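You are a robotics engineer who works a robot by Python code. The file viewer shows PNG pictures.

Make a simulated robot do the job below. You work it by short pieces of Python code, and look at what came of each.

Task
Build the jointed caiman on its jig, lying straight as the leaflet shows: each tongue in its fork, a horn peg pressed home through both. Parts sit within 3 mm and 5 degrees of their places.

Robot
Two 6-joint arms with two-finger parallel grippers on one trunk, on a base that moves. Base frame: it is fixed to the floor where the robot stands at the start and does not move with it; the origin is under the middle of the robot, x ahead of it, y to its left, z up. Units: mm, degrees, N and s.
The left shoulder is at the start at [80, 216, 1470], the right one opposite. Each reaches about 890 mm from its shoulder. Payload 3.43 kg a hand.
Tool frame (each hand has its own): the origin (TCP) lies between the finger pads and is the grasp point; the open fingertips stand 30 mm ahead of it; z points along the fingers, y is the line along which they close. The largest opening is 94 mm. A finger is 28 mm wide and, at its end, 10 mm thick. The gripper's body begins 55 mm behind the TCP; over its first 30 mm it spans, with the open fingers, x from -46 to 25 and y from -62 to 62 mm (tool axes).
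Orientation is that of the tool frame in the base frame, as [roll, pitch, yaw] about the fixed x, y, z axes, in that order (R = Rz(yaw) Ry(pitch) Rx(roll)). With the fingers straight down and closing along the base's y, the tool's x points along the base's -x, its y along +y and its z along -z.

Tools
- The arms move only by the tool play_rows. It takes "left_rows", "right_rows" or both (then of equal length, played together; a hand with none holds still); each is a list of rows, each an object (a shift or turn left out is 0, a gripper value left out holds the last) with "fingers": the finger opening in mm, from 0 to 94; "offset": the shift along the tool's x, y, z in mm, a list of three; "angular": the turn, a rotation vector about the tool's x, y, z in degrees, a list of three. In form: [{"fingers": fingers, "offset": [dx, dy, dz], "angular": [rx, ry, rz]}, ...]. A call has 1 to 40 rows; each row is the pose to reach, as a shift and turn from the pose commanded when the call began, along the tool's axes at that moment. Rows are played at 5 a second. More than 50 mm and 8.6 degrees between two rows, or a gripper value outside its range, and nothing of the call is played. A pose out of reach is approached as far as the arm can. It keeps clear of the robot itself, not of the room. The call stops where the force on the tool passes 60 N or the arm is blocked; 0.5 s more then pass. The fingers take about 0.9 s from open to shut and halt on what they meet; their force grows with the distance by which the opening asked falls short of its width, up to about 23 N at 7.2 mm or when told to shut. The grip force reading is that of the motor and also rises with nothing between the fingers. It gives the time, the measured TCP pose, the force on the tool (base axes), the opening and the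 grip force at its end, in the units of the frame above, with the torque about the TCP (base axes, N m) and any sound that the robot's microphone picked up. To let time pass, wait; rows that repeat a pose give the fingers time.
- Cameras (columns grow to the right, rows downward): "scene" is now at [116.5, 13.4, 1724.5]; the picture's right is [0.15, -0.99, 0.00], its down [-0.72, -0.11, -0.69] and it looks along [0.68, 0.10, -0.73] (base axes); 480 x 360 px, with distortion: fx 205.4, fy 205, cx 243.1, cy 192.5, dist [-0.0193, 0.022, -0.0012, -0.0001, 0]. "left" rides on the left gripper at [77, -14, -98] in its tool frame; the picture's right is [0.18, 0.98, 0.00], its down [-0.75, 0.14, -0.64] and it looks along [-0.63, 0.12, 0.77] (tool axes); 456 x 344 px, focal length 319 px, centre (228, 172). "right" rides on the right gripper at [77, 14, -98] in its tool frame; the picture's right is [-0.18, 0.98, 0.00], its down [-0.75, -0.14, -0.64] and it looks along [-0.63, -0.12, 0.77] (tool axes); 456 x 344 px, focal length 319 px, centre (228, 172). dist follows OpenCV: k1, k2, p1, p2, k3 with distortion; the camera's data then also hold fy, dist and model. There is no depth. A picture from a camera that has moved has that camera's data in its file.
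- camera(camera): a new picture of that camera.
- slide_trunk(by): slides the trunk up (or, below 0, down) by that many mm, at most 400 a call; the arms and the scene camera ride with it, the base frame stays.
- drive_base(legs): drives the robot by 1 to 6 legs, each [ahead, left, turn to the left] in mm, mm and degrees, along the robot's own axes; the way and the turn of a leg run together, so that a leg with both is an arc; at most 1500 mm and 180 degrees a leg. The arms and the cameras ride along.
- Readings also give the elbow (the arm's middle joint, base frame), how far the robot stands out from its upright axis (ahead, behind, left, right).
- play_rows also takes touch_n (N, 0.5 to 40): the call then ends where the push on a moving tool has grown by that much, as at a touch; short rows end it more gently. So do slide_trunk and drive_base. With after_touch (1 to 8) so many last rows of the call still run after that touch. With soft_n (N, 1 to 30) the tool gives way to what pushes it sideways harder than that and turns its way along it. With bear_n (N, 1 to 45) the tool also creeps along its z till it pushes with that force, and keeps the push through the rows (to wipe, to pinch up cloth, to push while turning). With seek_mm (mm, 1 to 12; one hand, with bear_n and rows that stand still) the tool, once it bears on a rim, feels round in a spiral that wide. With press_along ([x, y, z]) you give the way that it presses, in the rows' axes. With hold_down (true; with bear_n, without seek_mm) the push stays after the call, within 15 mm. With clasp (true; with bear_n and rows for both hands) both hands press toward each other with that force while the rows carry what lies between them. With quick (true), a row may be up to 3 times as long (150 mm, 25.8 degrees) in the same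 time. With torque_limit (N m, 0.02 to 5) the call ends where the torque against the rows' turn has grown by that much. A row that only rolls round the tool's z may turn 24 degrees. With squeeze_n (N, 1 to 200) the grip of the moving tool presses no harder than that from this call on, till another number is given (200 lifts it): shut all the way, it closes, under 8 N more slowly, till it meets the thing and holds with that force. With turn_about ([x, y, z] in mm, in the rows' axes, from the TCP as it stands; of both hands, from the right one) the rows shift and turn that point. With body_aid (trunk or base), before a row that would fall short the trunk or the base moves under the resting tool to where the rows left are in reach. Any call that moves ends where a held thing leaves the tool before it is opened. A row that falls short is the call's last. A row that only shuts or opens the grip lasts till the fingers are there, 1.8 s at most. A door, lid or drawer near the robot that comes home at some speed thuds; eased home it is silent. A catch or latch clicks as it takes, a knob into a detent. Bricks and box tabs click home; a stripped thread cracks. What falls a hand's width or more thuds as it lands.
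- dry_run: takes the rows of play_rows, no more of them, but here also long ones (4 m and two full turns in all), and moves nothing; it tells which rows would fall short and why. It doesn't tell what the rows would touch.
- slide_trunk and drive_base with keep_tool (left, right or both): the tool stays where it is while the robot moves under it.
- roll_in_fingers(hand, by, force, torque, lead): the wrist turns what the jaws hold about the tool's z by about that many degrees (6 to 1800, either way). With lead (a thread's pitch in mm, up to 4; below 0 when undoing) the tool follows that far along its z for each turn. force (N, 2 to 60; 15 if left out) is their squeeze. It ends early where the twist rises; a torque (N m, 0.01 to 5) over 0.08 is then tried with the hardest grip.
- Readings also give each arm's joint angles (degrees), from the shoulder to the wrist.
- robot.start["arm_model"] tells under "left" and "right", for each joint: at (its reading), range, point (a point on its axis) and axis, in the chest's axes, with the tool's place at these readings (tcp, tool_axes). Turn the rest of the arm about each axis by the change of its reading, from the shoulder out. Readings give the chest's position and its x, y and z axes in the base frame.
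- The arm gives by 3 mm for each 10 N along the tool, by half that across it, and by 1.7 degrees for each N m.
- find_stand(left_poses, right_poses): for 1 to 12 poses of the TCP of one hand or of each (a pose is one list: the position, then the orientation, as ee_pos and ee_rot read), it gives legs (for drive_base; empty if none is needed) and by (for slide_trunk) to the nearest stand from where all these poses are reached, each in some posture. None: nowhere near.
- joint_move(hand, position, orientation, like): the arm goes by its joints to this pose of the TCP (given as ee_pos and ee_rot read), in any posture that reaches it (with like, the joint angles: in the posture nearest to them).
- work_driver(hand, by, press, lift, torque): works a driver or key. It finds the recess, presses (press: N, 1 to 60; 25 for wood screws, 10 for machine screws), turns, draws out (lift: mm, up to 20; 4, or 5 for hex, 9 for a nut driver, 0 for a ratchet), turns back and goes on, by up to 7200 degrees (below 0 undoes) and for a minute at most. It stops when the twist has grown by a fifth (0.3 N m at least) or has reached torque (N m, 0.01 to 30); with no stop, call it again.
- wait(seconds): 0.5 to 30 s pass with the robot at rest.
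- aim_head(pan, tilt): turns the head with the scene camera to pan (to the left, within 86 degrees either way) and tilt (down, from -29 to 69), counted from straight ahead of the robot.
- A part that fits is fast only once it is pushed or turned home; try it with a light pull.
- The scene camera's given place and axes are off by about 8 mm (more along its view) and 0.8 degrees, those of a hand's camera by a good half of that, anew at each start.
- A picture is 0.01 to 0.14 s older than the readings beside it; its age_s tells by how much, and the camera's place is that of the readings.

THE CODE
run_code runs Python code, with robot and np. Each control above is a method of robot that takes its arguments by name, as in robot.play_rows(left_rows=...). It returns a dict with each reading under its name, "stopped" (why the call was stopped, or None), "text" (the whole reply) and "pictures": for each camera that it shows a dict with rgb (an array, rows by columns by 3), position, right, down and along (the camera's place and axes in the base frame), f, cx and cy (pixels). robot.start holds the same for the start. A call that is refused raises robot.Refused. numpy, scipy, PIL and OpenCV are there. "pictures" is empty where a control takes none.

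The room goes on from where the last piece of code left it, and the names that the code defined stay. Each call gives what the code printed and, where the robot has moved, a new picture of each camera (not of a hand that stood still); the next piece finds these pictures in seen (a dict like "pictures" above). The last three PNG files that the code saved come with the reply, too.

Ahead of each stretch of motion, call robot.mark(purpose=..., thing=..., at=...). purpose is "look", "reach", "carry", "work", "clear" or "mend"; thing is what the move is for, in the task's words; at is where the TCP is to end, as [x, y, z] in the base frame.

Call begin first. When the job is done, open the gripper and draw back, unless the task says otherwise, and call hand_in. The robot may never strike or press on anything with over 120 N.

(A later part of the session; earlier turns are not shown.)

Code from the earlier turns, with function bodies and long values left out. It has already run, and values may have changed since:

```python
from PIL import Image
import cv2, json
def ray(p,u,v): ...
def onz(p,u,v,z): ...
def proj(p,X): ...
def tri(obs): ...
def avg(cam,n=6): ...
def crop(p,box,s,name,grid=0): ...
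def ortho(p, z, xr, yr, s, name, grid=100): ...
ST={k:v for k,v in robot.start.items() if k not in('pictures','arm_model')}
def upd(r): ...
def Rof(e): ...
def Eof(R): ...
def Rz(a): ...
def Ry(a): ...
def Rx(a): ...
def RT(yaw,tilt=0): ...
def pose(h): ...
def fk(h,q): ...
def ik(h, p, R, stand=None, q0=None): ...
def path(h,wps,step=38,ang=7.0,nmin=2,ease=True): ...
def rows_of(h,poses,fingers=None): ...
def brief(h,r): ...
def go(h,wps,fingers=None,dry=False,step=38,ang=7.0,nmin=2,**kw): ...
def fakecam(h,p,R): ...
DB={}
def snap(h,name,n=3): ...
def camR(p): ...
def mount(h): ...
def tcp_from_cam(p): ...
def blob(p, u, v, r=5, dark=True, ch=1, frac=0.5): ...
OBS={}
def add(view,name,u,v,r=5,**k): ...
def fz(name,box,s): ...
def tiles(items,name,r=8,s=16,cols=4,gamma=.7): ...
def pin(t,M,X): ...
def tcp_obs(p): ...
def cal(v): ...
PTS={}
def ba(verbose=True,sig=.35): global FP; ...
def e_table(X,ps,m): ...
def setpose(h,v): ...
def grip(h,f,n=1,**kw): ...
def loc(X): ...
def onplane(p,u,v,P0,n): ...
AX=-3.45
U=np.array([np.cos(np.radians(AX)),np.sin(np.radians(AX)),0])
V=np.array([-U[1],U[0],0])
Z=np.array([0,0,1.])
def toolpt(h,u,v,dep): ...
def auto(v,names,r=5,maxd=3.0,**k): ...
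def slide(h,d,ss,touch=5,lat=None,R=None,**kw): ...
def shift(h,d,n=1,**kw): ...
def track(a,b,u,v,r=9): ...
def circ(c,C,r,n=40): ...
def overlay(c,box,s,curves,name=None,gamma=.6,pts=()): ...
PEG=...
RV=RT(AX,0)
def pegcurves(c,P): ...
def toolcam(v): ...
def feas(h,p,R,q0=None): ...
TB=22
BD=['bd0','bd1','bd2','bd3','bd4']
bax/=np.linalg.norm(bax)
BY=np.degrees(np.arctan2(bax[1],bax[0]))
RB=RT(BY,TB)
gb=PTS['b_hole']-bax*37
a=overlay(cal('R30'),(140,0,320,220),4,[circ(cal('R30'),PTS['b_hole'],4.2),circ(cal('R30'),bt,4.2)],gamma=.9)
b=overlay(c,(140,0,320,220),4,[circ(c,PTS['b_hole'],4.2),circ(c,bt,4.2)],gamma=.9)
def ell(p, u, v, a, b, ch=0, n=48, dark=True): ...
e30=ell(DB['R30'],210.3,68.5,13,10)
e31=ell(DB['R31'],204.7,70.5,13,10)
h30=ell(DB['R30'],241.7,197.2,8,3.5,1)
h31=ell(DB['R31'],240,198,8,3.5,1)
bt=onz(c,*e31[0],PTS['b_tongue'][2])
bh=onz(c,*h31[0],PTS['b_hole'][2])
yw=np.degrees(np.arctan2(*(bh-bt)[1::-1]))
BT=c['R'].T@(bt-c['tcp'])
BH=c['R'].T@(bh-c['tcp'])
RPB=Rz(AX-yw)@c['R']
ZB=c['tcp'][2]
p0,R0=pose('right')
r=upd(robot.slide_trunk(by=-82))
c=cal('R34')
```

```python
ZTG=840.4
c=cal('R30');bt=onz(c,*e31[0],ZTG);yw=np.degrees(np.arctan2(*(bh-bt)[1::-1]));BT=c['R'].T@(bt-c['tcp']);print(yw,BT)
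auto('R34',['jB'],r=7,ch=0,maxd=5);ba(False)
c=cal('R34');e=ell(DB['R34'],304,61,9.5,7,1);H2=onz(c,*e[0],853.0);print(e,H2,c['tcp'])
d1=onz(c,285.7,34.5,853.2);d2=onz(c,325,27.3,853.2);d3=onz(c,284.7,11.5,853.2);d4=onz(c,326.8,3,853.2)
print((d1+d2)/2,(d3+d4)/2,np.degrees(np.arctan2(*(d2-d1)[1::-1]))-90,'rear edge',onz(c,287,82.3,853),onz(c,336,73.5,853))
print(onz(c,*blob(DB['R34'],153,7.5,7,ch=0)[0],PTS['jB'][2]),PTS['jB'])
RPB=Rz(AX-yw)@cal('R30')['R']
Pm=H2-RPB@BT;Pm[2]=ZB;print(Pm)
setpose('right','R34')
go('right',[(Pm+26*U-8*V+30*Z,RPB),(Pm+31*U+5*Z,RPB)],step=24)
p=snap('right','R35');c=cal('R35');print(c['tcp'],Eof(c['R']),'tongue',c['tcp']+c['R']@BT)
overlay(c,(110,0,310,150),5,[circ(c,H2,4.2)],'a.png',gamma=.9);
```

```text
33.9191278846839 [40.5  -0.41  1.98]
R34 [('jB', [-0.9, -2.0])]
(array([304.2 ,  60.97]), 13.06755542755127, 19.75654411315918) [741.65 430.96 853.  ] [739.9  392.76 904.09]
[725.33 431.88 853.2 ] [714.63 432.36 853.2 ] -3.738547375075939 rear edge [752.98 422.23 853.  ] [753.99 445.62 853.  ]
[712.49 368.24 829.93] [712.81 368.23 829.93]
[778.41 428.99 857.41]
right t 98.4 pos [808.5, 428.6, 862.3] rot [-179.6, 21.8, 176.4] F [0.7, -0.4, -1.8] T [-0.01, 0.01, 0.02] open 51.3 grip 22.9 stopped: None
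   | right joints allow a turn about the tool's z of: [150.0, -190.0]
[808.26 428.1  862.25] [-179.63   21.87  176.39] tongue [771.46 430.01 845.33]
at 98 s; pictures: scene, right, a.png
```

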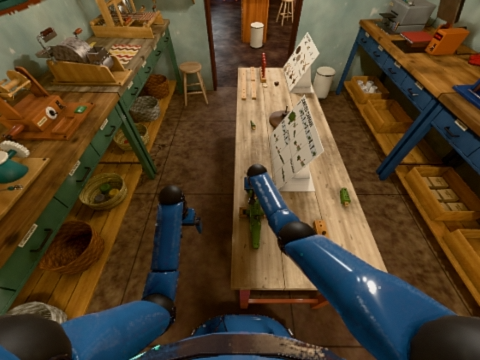

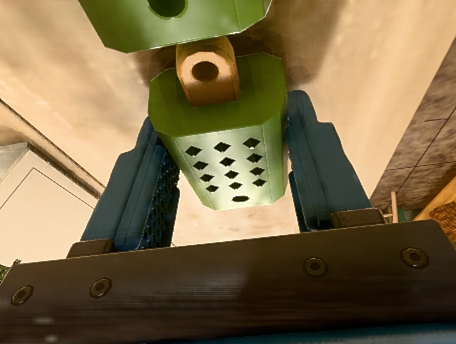

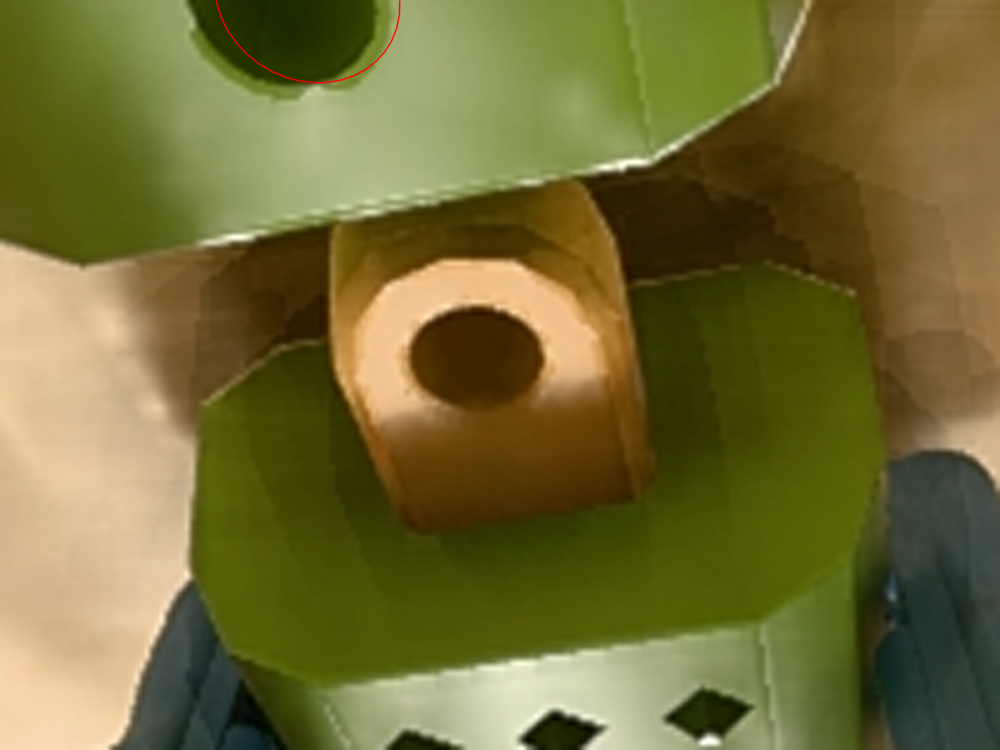

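```python
def rel(v,a,b,TT,z=853.0,back=11.8):
    c=cal(v);A,B=onz(c,*a,z),onz(c,*b,z);H=(A+B)/2-back*U;T=c['tcp']+c['R']@TT
    print('edge w',np.linalg.norm(A-B).round(1),'yaw',(np.degrees(np.arctan2(*(B-A)[1::-1]))-90).round(1),'hole',H,'tongue',T,'dU',((T-H)@U).round(2),'dV',((T-H)@V).round(2));return (T-H)@U,(T-H)@V
du,dv=rel('R35',(126.3,52.7),(240,31.7),BT)
setpose('right','R35')
r=slide('right',-Z,[1.5,3,4,4.8,5.6,6.4,7.2,8,8.8],touch=2,lat=-dv*V*.8-1.5*U)
p=snap('right','R36');c=cal('R36');print(c['tcp'],Eof(c['R']),ell(p,204.7,70.5,13,10))
crop(p,(110,0,310,150),5,'a.png',10)
```

```text
edge w 31.0 yaw -3.4 hole [741.67 429.87 853.  ] tongue [771.46 430.01 845.33] dU 29.73 dV 1.93
right t 100.2 pos [806.6, 426.5, 856.1] rot [-179.8, 22.0, 176.4] F [-0.1, -0.1, -0.4] T [0.0, -0.03, 0.03] open 51.3 grip 22.6 stopped: stopped in row 7 (right hand): the force on the tool changed by as much as was asked; the commanded pose now lies on the row's line, as far along as the tool got
   | right joints allow a turn about the tool's z of: [150.0, -190.0]
   | stopped in row 7 (right hand): the force on the tool changed by as much as was asked; the commanded pose now lies on the row's line, as far along as the tool got
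[807.   425.17 857.08] [-179.77   22.01  176.3 ] (array([204.64,  70.91]), 20.25990867614746, 27.049631118774414)
at 100 s; pictures: scene, right, a.png
```

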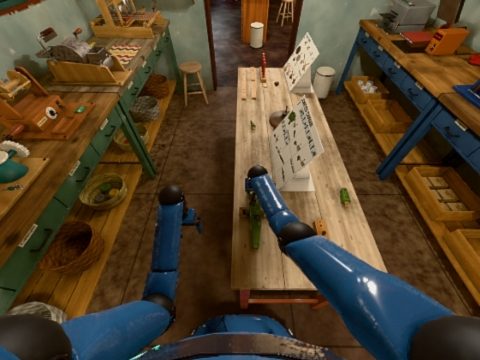

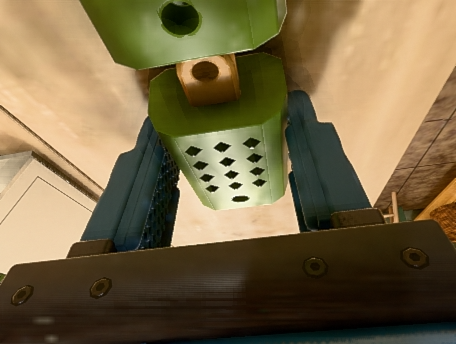

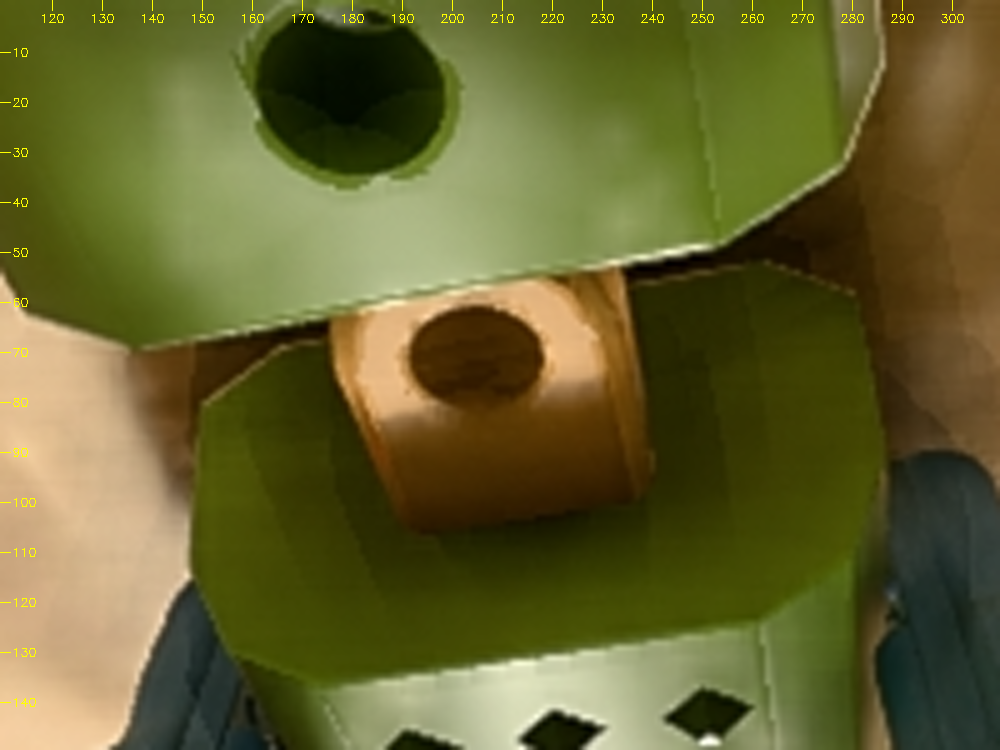

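```python
def relh(v,uv,TT,TH,dz=0):
    c=cal(v);z=(c['tcp']+c['R']@TH)[2]+dz;H=onz(c,*uv,z);T=c['tcp']+c['R']@TT
    print('hole',H,'tongue',T,'dU',((T-H)@U).round(2),'dV',((T-H)@V).round(2));return (T-H)@U,(T-H)@V
du,dv=relh('R36',(179.7,17.5),BT,BH,-.2);rel('R36',(136,69.3),(253.5,48.5),BT,z=852.9)
setpose('right','R36')
D=du-1.0
r=slide('right',-U,[2.5,5,7.5,10,14,18,22,D-3,D-1.5,D],touch=4,lat=-dv*V*.7+.2*Z)
p=snap('right','R37');c=cal('R37');print(c['tcp'],Eof(c['R']))
crop(p,(130,40,310,190),6,'a.png',10)
```

```text
hole [741.87 429.75 852.83] tongue [770.25 427.13 840.07] dU 28.48 dV -0.91
edge w 31.3 yaw -3.6 hole [742.14 429.6  852.9 ] tongue [770.25 427.13 840.07] dU 28.2 dV -0.77
right t 102.7 pos [781.4, 428.3, 857.0] rot [-179.8, 22.0, 176.4] F [0.1, 0.7, 0.0] T [0.03, 0.03, 0.03] open 51.3 grip 23.6 stopped: None
   | right joints allow a turn about the tool's z of: [150.0, -190.0]
[780.89 427.62 857.34] [-179.76   21.98  176.34]
at 103 s; pictures: scene, right, a.png
```

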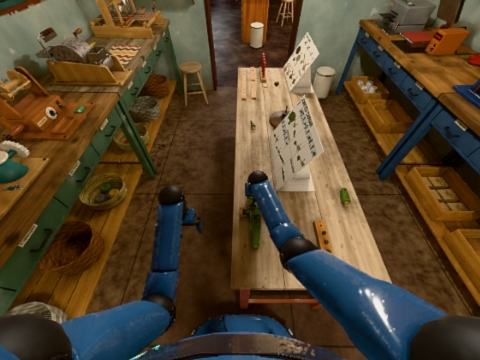

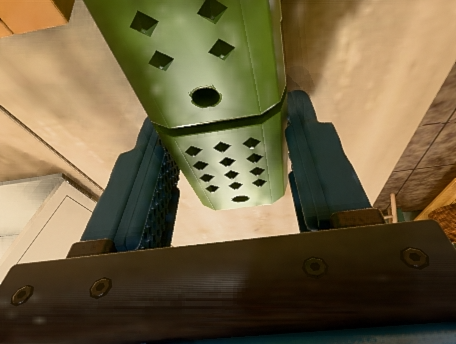

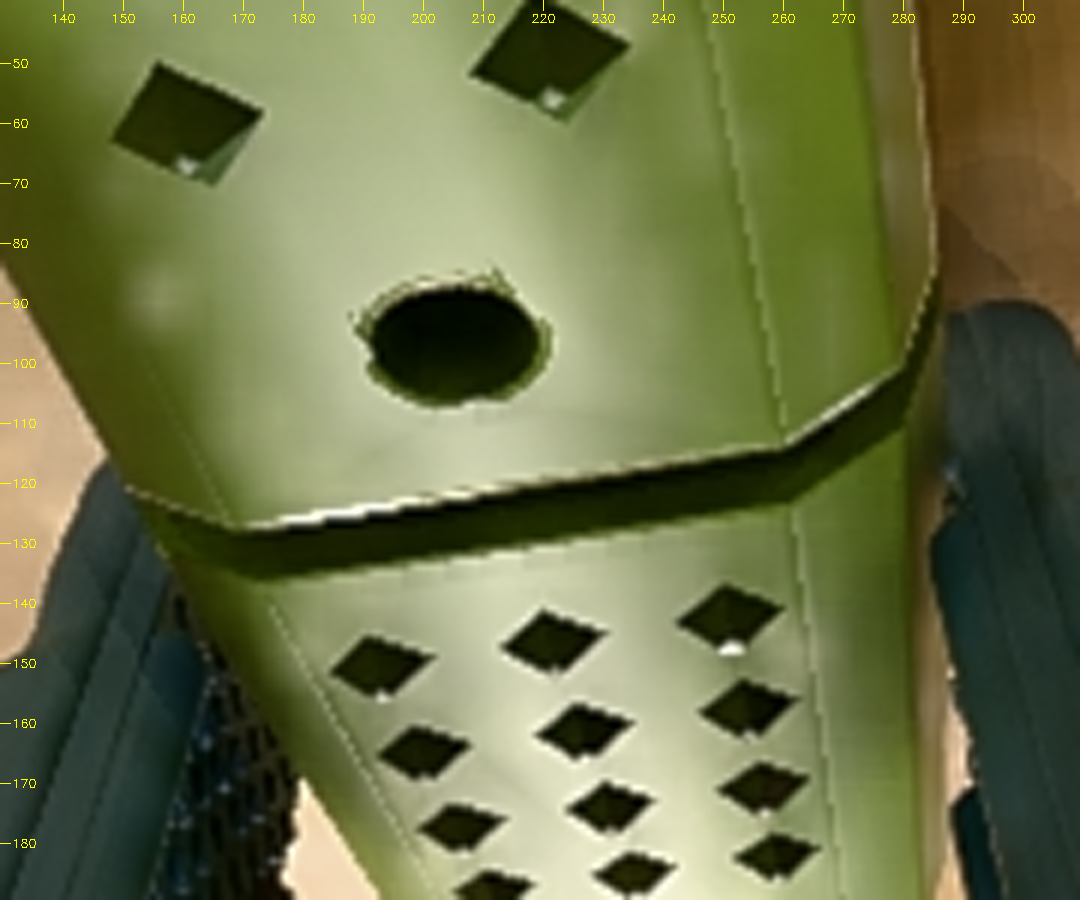

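```python
def gap(v,a,b,a2,b2,TH):
    c=cal(v);z=(c['tcp']+c['R']@TH)[2]
    A,B,A2,B2=[onz(c,*q,z) for q in (a,b,a2,b2)]
    d=(A2+B2-A-B)/2
    print('gap',(d@U).round(2),'lateral',(d@V).round(2),'widths',np.linalg.norm(A-B).round(1),np.linalg.norm(A2-B2).round(1),'yaws',(np.degrees(np.arctan2(*(B-A)[1::-1]))-90).round(1),(np.degrees(np.arctan2(*(B2-A2)[1::-1]))-90).round(1));return d@U,d@V
du,dv=relh('R37',(205,96.8),BT,BH,0)
gap('R37',(168.5,128.3),(260.3,114.3),(172.5,136.3),(261,122.8),BH)
c=cal('R37');z=(c['tcp']+c['R']@BH)[2]
print('hole to edge',((onz(c,168.5,128.3,z)+onz(c,260.3,114.3,z))/2-onz(c,205,96.8,z))@U)
```

```text
hole [742.09 430.07 853.27] tongue [744.12 429.55 840.35] dU 2.06 dV -0.4
gap 4.65 lateral -0.17 widths 31.0 31.1 yaws -3.3 -3.0
hole to edge 12.136661776846077
at 103 s; pictures: none, as the robot has not moved
```

```python
setpose('right','R37')
r=slide('right',-U,[1,1.9],touch=4,lat=.15*V)
p=snap('right','R38')
a=track('R37','R38',168.5,128.3,5);e=ell(p,206,100,14,9.5,1);print(e)
relh('R38',e[0],BT,BH,0)
crop(p,(130,40,310,190),6,'a.png',10)
```

```text
right t 103.4 pos [778.4, 427.6, 856.4] rot [-179.8, 22.0, 176.4] F [0.0, 0.3, -0.6] T [0.01, 0.0, 0.01] open 51.3 grip 23.0 stopped: None
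   | right joints allow a turn about the tool's z of: [150.0, -190.0]
(array([207.21, 103.02]), 18.83229637145996, 31.418468475341797)
hole [742.96 430.06 852.84] tongue [742.18 429.69 839.91] dU -0.76 dV -0.42
at 103 s; pictures: scene, a.png
```

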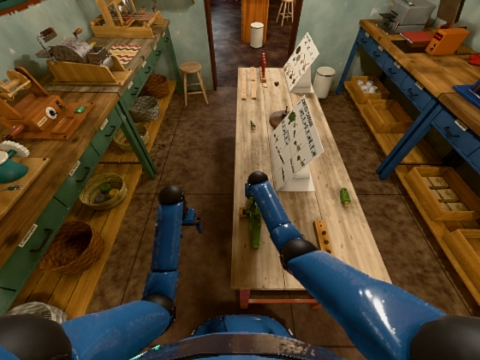

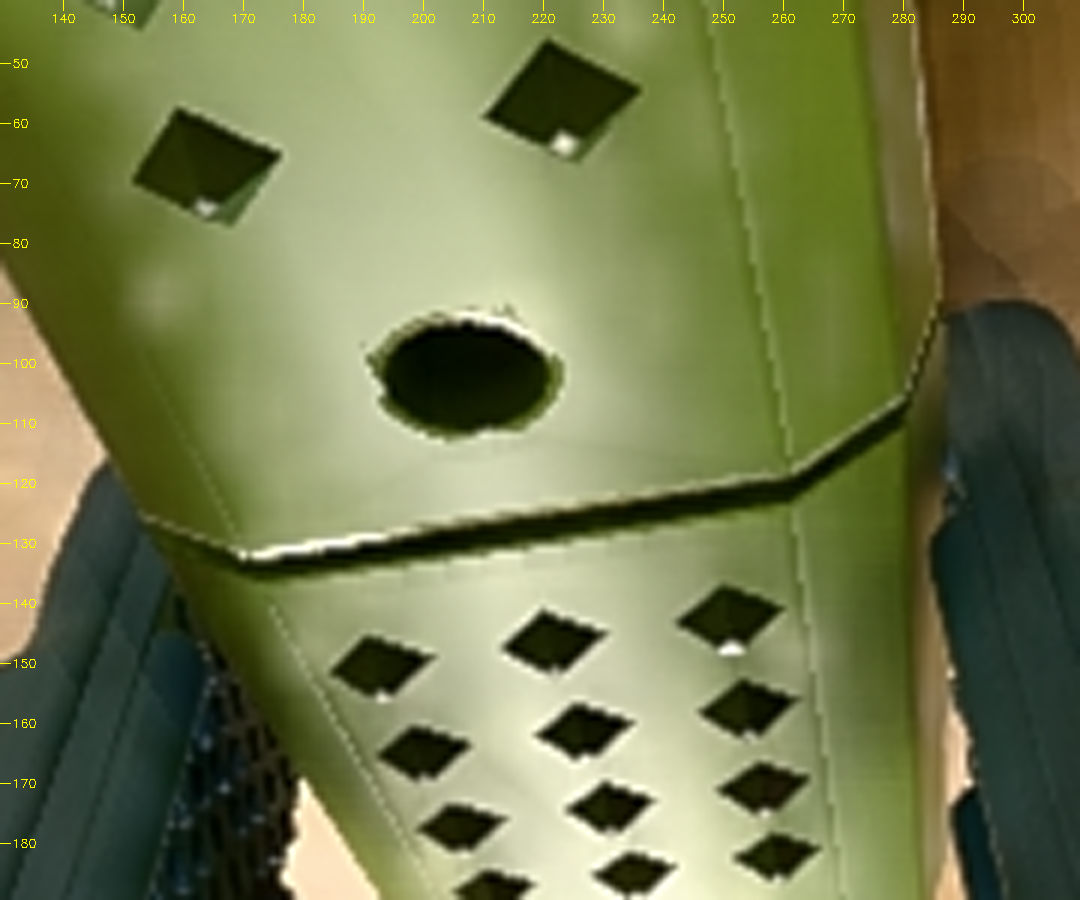

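```python
robot.mark(purpose="clear",thing="caiman belly",at=[745,420,935])
grip('right',66)
snap('right','R39');setpose('right','R39');p0,R0=pose('right')
go('right',[(p0+np.array([-6,0,38]),RT(AX,17)),((742,418,935),RV)],step=30,ang=6)
p=snap('right','R40')
crop(p,(170,0,350,220),5,'a.png',10)
robot.mark(purpose="reach",thing="horn peg",at=(PEG[1]+32.5*Z).tolist())
setpose('right','R40')
PEG[1]=np.array([566.1,166.3,856.2]);g=PEG[1]+32.5*Z
print(feas('right',g,RV),feas('right',g+35*Z,RV),feas('right',(620,240,925),RV),ST['chest position'])
go('right',[((610,220,925),RV),(g+[4,5,28],RV),(g+12*Z,RV)],dry=True)
```

```text
right t 104.0 pos [779.3, 429.9, 858.7] rot [-179.6, 21.9, 176.4] F [0.2, -0.5, -0.2] T [-0.01, -0.01, 0.02] open 66.4 grip 0.1 stopped: None
   | left_mean force: [0.0, -0.05, -0.28]
   | right_mean force: [0.12, -0.1, 0.03]
   | right joints allow a turn about the tool's z of: [150.0, -190.0]
right t 105.5 pos [741.9, 417.3, 933.5] rot [179.9, 0.2, 176.7] F [0.1, 0.6, -1.0] T [-0.01, 0.0, -0.03] open 66.4 grip 0.1 stopped: None
   | right joints allow a turn about the tool's z of: [150.0, -180.0]
(1350, 1500) (1380, 1500) (1370, 1500) [111.8, 528.2, 1389.0]
10 every row is in reach
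at 105 s; pictures: scene, right, a.png
```

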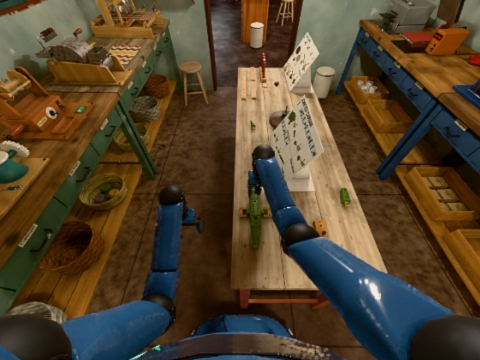

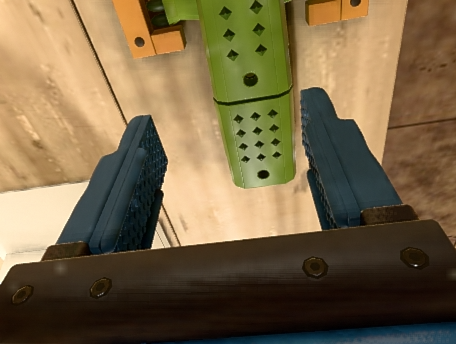

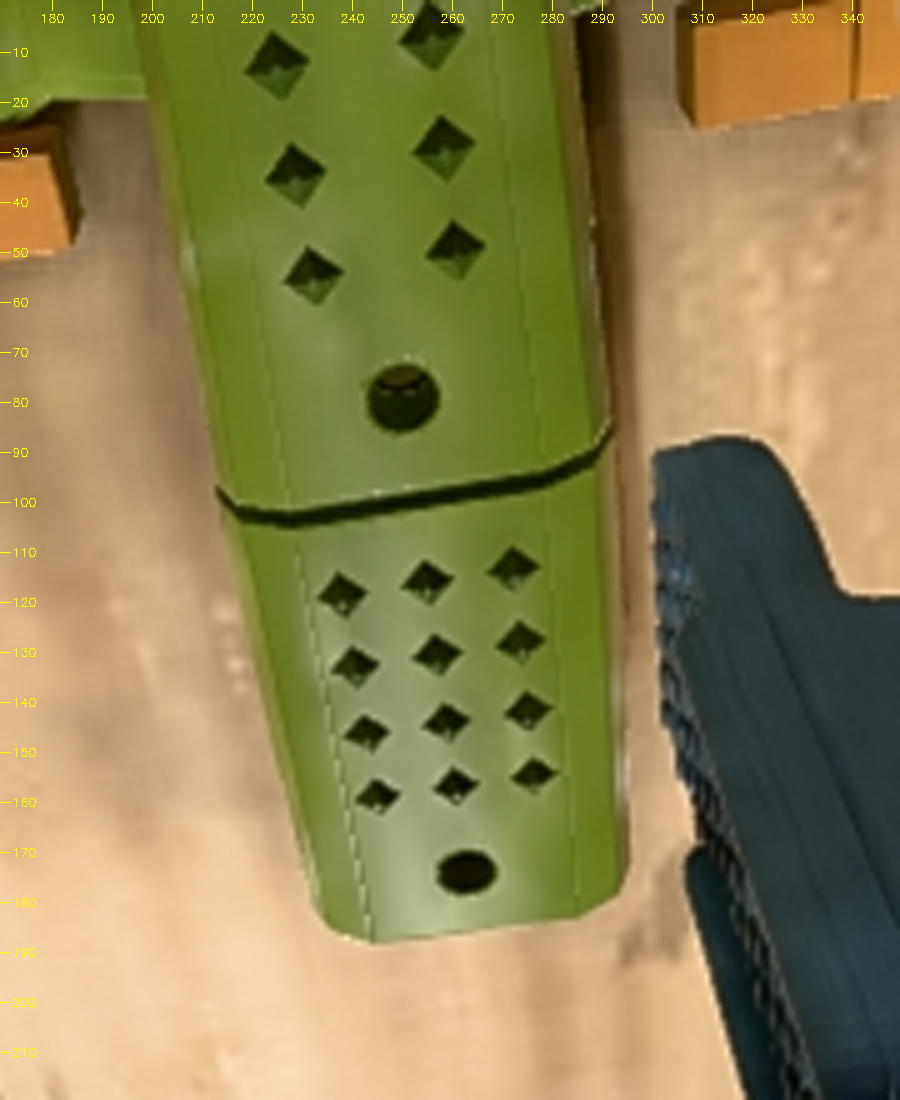

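```python
auto('R40',['jB'],r=7,ch=0,maxd=5);ba(False)
c=cal('R40');H2=onz(c,*ell(DB['R40'],250,79,7.2,6.8,1)[0],853.2);H3=onz(c,*ell(DB['R40'],262.6,173.7,6,4.4,1)[0],853.2);print(H2,H3,np.degrees(np.arctan2(*(H3-H2)[1::-1])),np.linalg.norm(H3-H2))
setpose('right','R40')
go('right',[((610,220,925),RV),(g+[4,5,28],RV),(g+11*Z,RV)],fingers=30,step=34)
p=snap('right','R41');c=cal('R41');print(c['tcp'],Eof(c['R']))
overlay(c,(170,0,300,160),7,pegcurves(c,PEG[1])+pegcurves(c,PEG[2]+[0,.5,0]),'a.png');
```

```text
R40 [('jB', [-1.7, -1.0])]
[741.79 430.78 853.2 ] [815.3  426.26 853.2 ] -3.5187228929594943 73.65431459327189
right t 108.2 pos [566.0, 166.5, 900.1] rot [-179.9, -0.2, 176.7] F [-0.9, 0.2, 0.0] T [0.0, -0.02, -0.02] open 30.0 grip 0.0 stopped: None
   | right joints allow a turn about the tool's z of: [180.0, -150.0]
[566.44 166.35 900.75] [-179.92   -0.13  176.66]
at 108 s; pictures: scene, right, a.png
```

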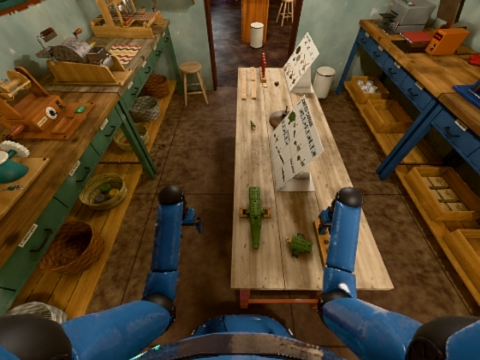

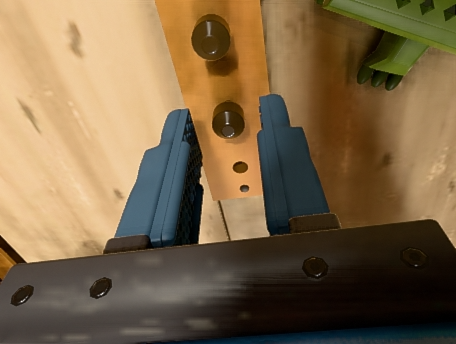

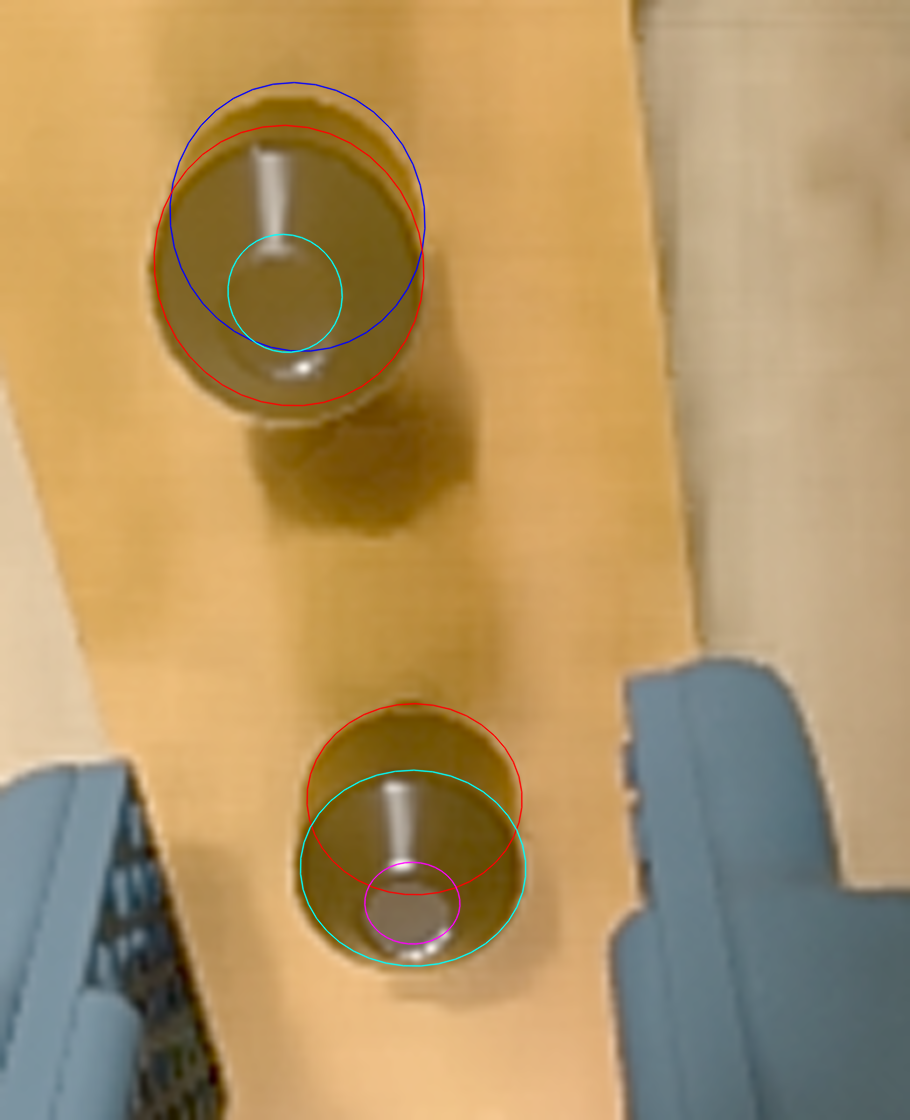

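```python
setpose('right','R41')
go('right',[((566.5,166.0,889.0),RV)],step=6)
p=snap('right','R42');c=cal('R42');print(c['tcp'])
assert abs(c['tcp'][2]-889)<1.6
grip('right',0)
snap('right','R43');setpose('right','R43');p0,_=pose('right')
robot.mark(purpose="carry",thing="horn peg",at=[H2[0],H2[1],930])
go('right',[(p0+16*Z,RV),(p0+36*Z,RV),(p0+[25,36,44],RV),((H2[0]-18,H2[1]-26,945),RV),((H2[0],H2[1],936),RV)],step=30)
p=snap('right','R44');c=cal('R44');print(c['tcp'],Eof(c['R']))
tc=toolcam('R44')
def pegtool(tc,x,y,zb,dx=0,dy=0,L=26.3): return [circ(tc,(x,y,zb),7.75),circ(tc,(x,y,zb-9.6),7.75),circ(tc,(x,y,zb-14.3),3.2),circ(tc,(x+dx,y+dy,zb+L),3.9)]
overlay(c,(195,60,260,160),10,[circ(c,H2,4.2)]+pegtool(tc,-.3,0,33,0,-.5),'a.png');
```

```text
right t 109.1 pos [566.3, 166.1, 888.4] rot [-179.9, -0.2, 176.7] F [0.8, 0.1, -0.3] T [0.01, 0.02, -0.01] open 30.0 grip 0.0 stopped: None
   | right joints allow a turn about the tool's z of: [180.0, -150.0]
[565.96 165.36 888.75]
right t 110.1 pos [566.6, 166.1, 888.1] rot [-180.0, -0.2, 176.3] F [0.5, 0.2, 0.5] T [0.0, 0.04, 0.0] open 14.6 grip 22.7 stopped: None
   | left_mean force: [0.02, -0.02, -0.09]
   | right_mean force: [0.25, -0.23, -0.09]
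   | right joints allow a turn about the tool's z of: [180.0, -150.0]
right t 113.2 pos [740.7, 429.9, 935.7] rot [-179.8, 0.2, 176.7] F [0.1, 0.4, -0.4] T [-0.02, 0.01, -0.04] open 14.6 grip 23.3 stopped: None
   | right joints allow a turn about the tool's z of: [150.0, -180.0]
[741.11 429.37 936.11] [-179.91    0.32  176.72]
at 113 s; pictures: scene, right, a.png
```

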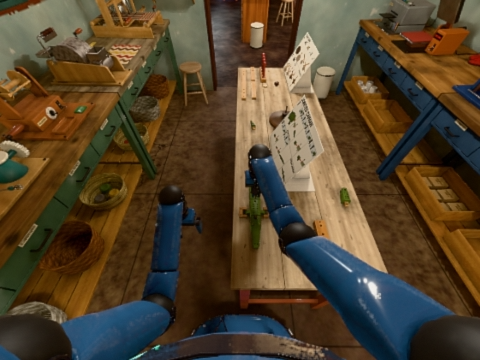

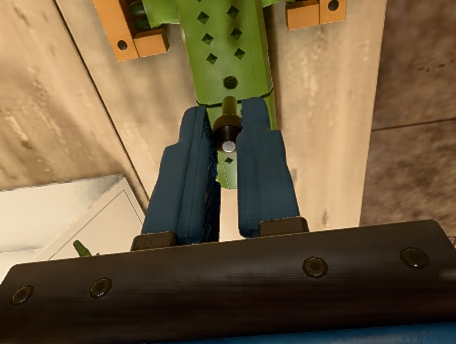

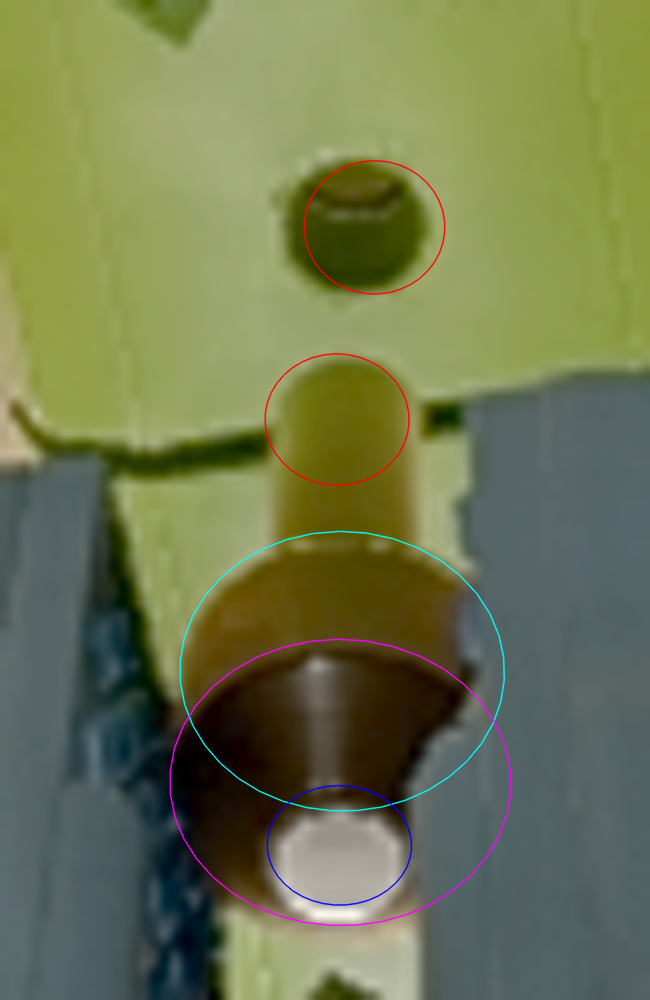

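```python
def holeerr(v,u,vv,z,TIP,fit=True,a=7.2,b=6.7):
    c=cal(v);q=ell(DB[v],u,vv,a,b,1)[0] if fit else (u,vv)
    H=onz(c,*q,z);T=c['tcp']+c['R']@TIP;print('px',q,'hole',H,'tip',T,'hole-tip',H-T);return H
TIP=np.array([-.3,0,62.3])
H=holeerr('R44',230.1,82.1,853.2,TIP)
setpose('right','R44')
go('right',[(H-.3*U+5.5*Z-RV@TIP,RV)],step=6)
p=snap('right','R45');c=cal('R45');print(c['tcp'],Eof(c['R']),'tip',c['tcp']+c['R']@TIP)
overlay(c,(195,60,260,130),14,[circ(c,H,4.2),circ(c,c['tcp']+c['R']@(TIP-[0,0,3.7]),3.9)],'a.png');
```

```text
px [230.    82.22] hole [741.49 429.68 853.2 ] tip [741.75 429.24 873.81] hole-tip [ -0.26   0.44 -20.61]
right t 114.5 pos [739.9, 432.5, 921.0] rot [-179.9, -0.2, 176.8] F [0.5, 1.1, -0.1] T [0.01, 0.0, 0.01] open 14.6 grip 23.0 stopped: None
   | right joints allow a turn about the tool's z of: [150.0, -180.0]
[739.71 431.37 921.21] [-179.82   -0.19  176.74] tip [739.8  431.17 858.91]
at 115 s; pictures: scene, right, a.png
```

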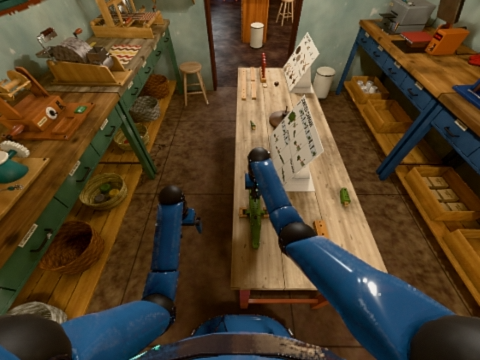

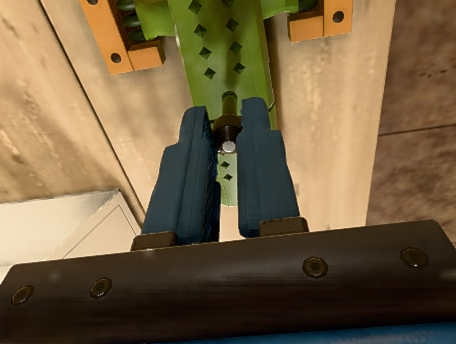

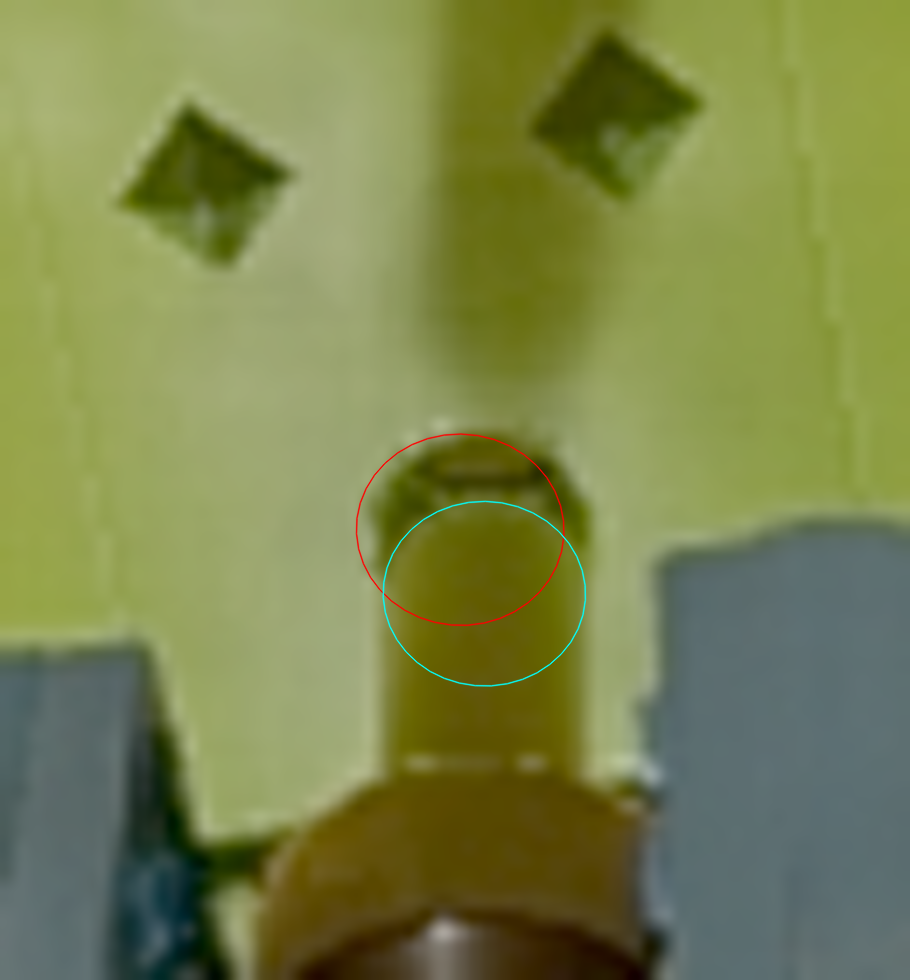

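```python
def insert(h,lat,TIP,ztop,name):
    p0,R0=pose(h); tipz=(p0+R0@TIP)[2]; D=tipz-(ztop-18)
    r=slide(h,-Z,[1.2,2.5,4.5,6.5,8.5,11,13.5,16,18.5,21,D],touch=6,lat=lat)
    if r['stopped']: return r
    p0,R0=pose(h); rest=(p0+R0@TIP)[2]-(ztop-30)
    return slide(h,-Z,list(np.linspace(0,rest+9.5,13)[1:]),touch=24)
holeerr('R45',229.1,97.3,853.2,TIP,fit=False)
setpose('right','R45')
robot.mark(purpose="work",thing="horn peg",at=[741.3,430.7,885.5])
r=insert('right',[1.3,-.4,0],TIP,853.2,'')
p=snap('right','R46');c=cal('R46');print(c['tcp'],Eof(c['R']))
```

```text
px (229.1, 97.3) hole [741.65 430.66 853.2 ] tip [739.8  431.17 858.91] hole-tip [ 1.84 -0.5  -5.71]
right t 117.2 pos [740.9, 430.5, 897.5] rot [-179.9, -0.4, 176.6] F [-0.9, -0.4, 2.3] T [-0.03, 0.07, 0.02] open 14.6 grip 22.8 stopped: None
   | right joints allow a turn about the tool's z of: [150.0, -180.0]
right t 119.8 pos [741.0, 430.5, 884.5] rot [-179.7, 0.0, 176.7] F [-2.6, -1.9, 18.3] T [-0.05, 0.04, 0.02] open 15.0 grip 23.4 stopped: None
   | right joints allow a turn about the tool's z of: [150.0, -180.0]
   | heard: snap
[741.68 430.57 885.01] [-179.78   -0.01  176.62]
at 120 s; pictures: scene, right
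```

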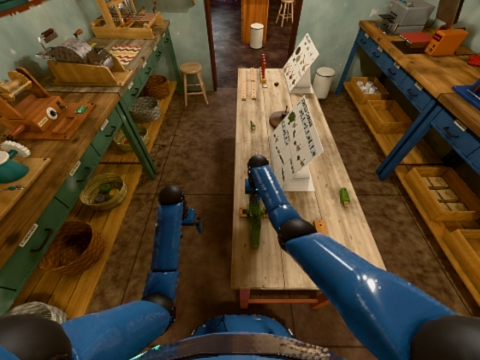

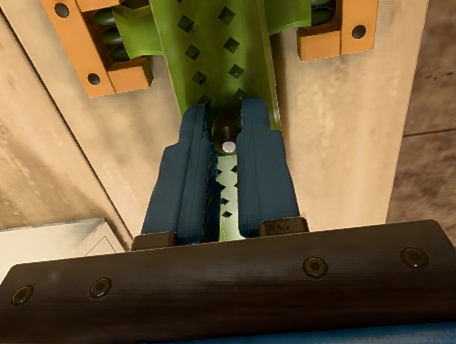

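```python
def pull(h,up,a,b,pts):
    p0,R0=pose(h)
    rows=rows_of(h,[(p0+Z*s,R0) for s in (up*.35,up*.7,up-1.6,up-.7,up,up,up)])
    r=upd(robot.play_rows(**{h+'_rows':rows}));brief(h,r)
    snap(h,b);print(cal(a)['tcp'],cal(b)['tcp'])
    for nm,u,v in pts: print(nm,track(a,b,u,v,7)-[u,v])
robot.mark(purpose="work",thing="horn peg",at=[741.3,430.7,887.3])
pull('right',11.3,'R46','R47',[('chest diamond',200,77),('chest diamond',236,70),('belly diamond',226,200),('jig',94,78),('jig',358,31),('peg top',228,147)])
```

```text
right t 121.3 pos [742.5, 431.9, 886.0] rot [-179.9, -0.1, 176.8] F [-0.1, 0.8, -2.1] T [-0.02, -0.01, -0.01] open 14.6 grip 22.9 stopped: None
   | left_mean force: [-0.48, 0.03, 0.01]
   | right_mean force: [-0.05, -0.11, -1.82]
   | right joints allow a turn about the tool's z of: [150.0, -180.0]
[741.68 430.57 885.01] [742.47 431.39 886.33]
chest diamond [-0.01 -0.69]
chest diamond [ 0.04 -0.74]
belly diamond [ 0.07 -0.61]
jig [ 0.46 -2.14]
jig [-0.47 -2.18]
peg top [0.01 0.17]
at 121 s; pictures: scene
```

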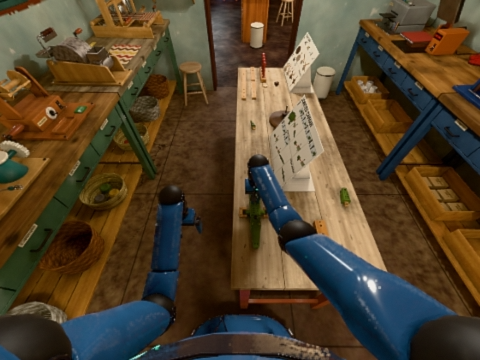

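```python
p0,R0=pose('right')
rows=rows_of('right',[(p0-Z*1.8,R0)]*2);rows[1]['fingers']=30.
robot.mark(purpose="clear",thing="horn peg",at=[735,420,925])
r=upd(robot.play_rows(right_rows=rows));brief('right',r)
tax=(PTS['t_hole']-PTS['t_tongue'])*[1,1,0];tax/=np.linalg.norm(tax);TY=np.degrees(np.arctan2(tax[1],tax[0]))
RTl=RT(TY,25);gt=PTS['t_tongue']+tax*38;gt[2]=856.3
print(TY,gt,feas('right',gt,RTl))
snap('right','R48');setpose('right','R48');p0,R0=pose('right')
robot.mark(purpose="reach",thing="caiman tail",at=gt.tolist())
wp=[(p0+24*Z,RV),((728,400,935),RT(AX,2)),((692,250,942),RT(-5,12)),((705,70,930),RT(-8,22)),(gt-22*tax+42*Z,RTl)]
go('right',wp,dry=True)
go('right',wp,fingers=56)
p=snap('right','R49');c=cal('R49');print(c['tcp'],Eof(c['R']))
overlay(c,(130,0,330,220),5,[circ(c,PTS['t_hole'],4.2),circ(c,PTS['t_tongue'],4.2)],'a.png',gamma=.9);
```

```text
right t 122.2 pos [742.6, 431.9, 885.5] rot [-179.9, -0.1, 176.8] F [-0.3, -0.4, -0.2] T [0.0, 0.02, 0.01] open 30.0 grip 0.0 stopped: None
   | right joints allow a turn about the tool's z of: [150.0, -180.0]
-9.551196311243846 [748.14   2.68 856.3 ] (1150, 1420)
14 every row is in reach
right t 125.5 pos [723.6, 6.2, 897.6] rot [179.9, 25.0, 170.1] F [-0.5, 1.1, -0.5] T [0.04, -0.01, -0.02] open 55.8 grip 0.0 stopped: None
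   | right joints allow a turn about the tool's z of: [190.0, -140.0]
[723.82   5.32 898.38] [179.85  25.03 170.02]
at 125 s; pictures: scene, right, a.png
```

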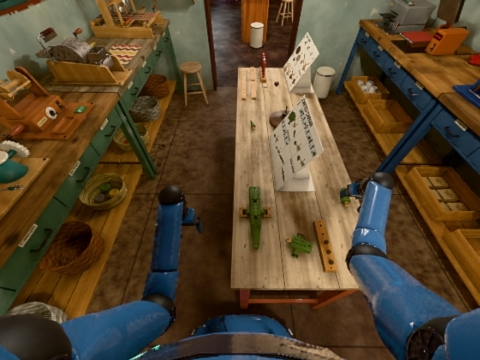

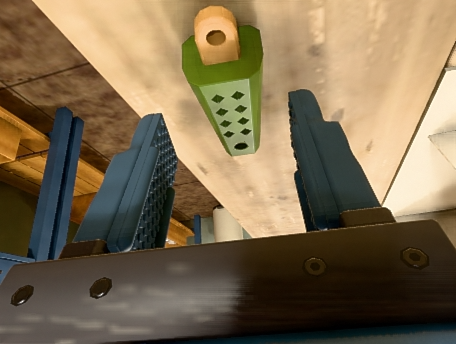

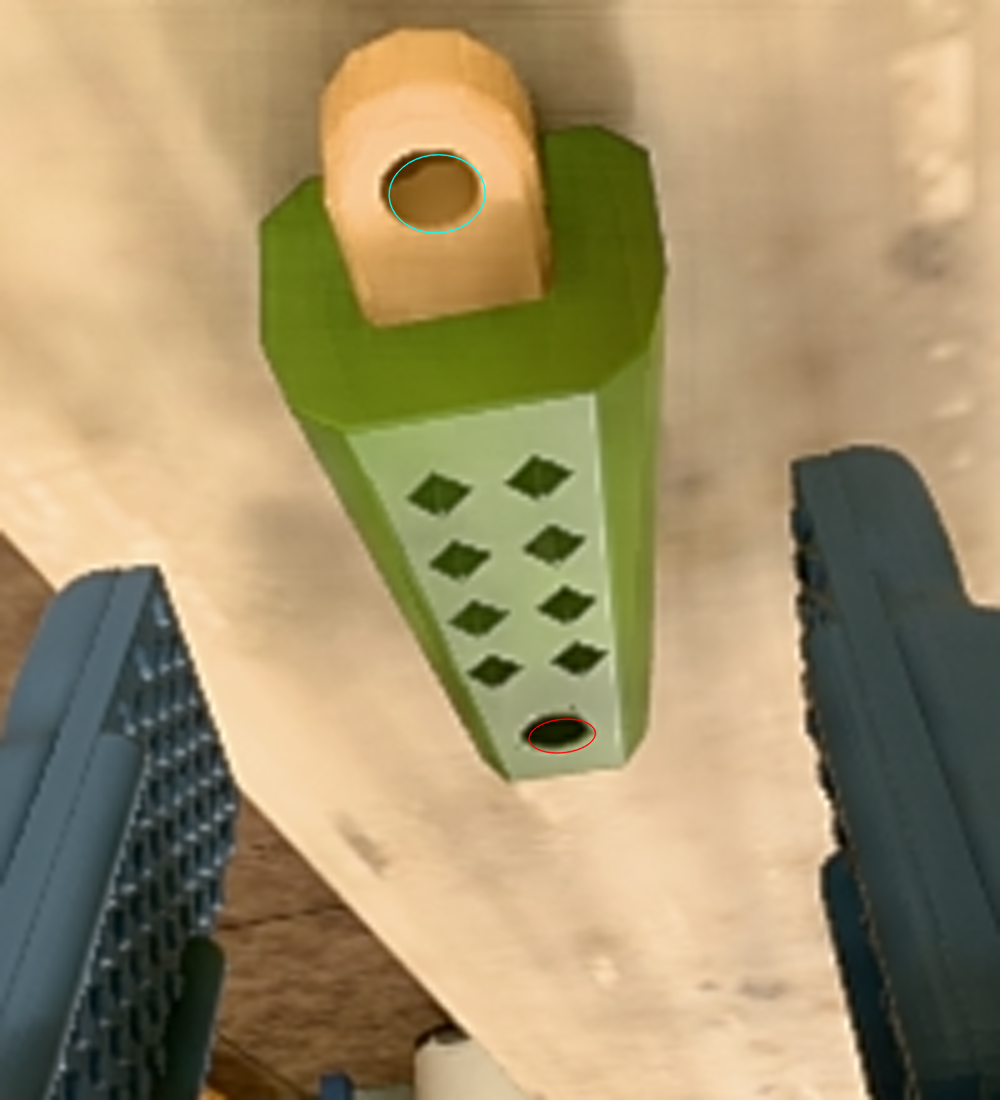

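```python
add('R49','t_tongue',*ell(DB['R49'],215.7,37.5,9.8,8,0)[0],r=0);add('R49','t_hole',*ell(DB['R49'],240.8,146,6.5,3.4,1)[0],r=0)
auto('R49',['td0','td1','td2','td3'],r=8);ba(False);print(PTS['t_tongue'],PTS['t_hole'])
gt=PTS['t_tongue']+tax*38;gt[2]=856.6
setpose('right','R49')
go('right',[(gt-4*tax+14*Z,RTl),(gt,RTl)],fingers=52,step=14)
p=snap('right','R50');c=cal('R50');print(gt,c['tcp'],Eof(c['R']))
grip('right',0)
p=snap('right','R51');c=cal('R51');print(c['tcp'],Eof(c['R']))
c=cal('R50');a=overlay(c,(140,0,320,220),4,[circ(c,PTS['t_hole'],4.2),circ(c,PTS['t_tongue'],4.2)],gamma=.9)
c['rgb']=p['rgb'];b=overlay(c,(140,0,320,220),4,[circ(c,PTS['t_hole'],4.2),circ(c,PTS['t_tongue'],4.2)],gamma=.9);Image.fromarray(np.hstack([a,b])).save('a.png')
print(proj(c,[PTS['t_tongue'],PTS['t_hole']]))
```

```text
R49 [('td0', [-1.3, -0.6]), ('td1', [-1.5, -0.6]), ('td2', [-1.4, -1.0]), ('td3', [-1.3, -0.9])]
[710.58   8.86 840.4 ] [785.09  -3.87 852.19]
right t 126.8 pos [749.7, 2.0, 855.5] rot [179.9, 25.0, 170.7] F [-0.1, -0.4, 0.1] T [-0.02, 0.02, 0.01] open 51.9 grip 0.2 stopped: None
   | right joints allow a turn about the tool's z of: [190.0, -140.0]
[748.05   2.55 856.6 ] [749.34   1.88 855.18] [179.91  24.96 170.66]
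right t 128.0 pos [749.2, 2.8, 853.0] rot [180.0, 24.9, 170.6] F [-0.3, 0.2, 0.1] T [0.0, 0.03, -0.02] open 36.9 grip 22.8 stopped: None
   | left_mean force: [-0.04, 0.1, 0.13]
   | right_mean force: [-0.25, -0.23, -0.01]
   | right joints allow a turn about the tool's z of: [190.0, -140.0]
[748.79   1.93 853.6 ] [179.93  24.93 170.58]
[[205.48  72.18]
 [239.49 195.66]]
at 128 s; pictures: scene, right, a.png
```

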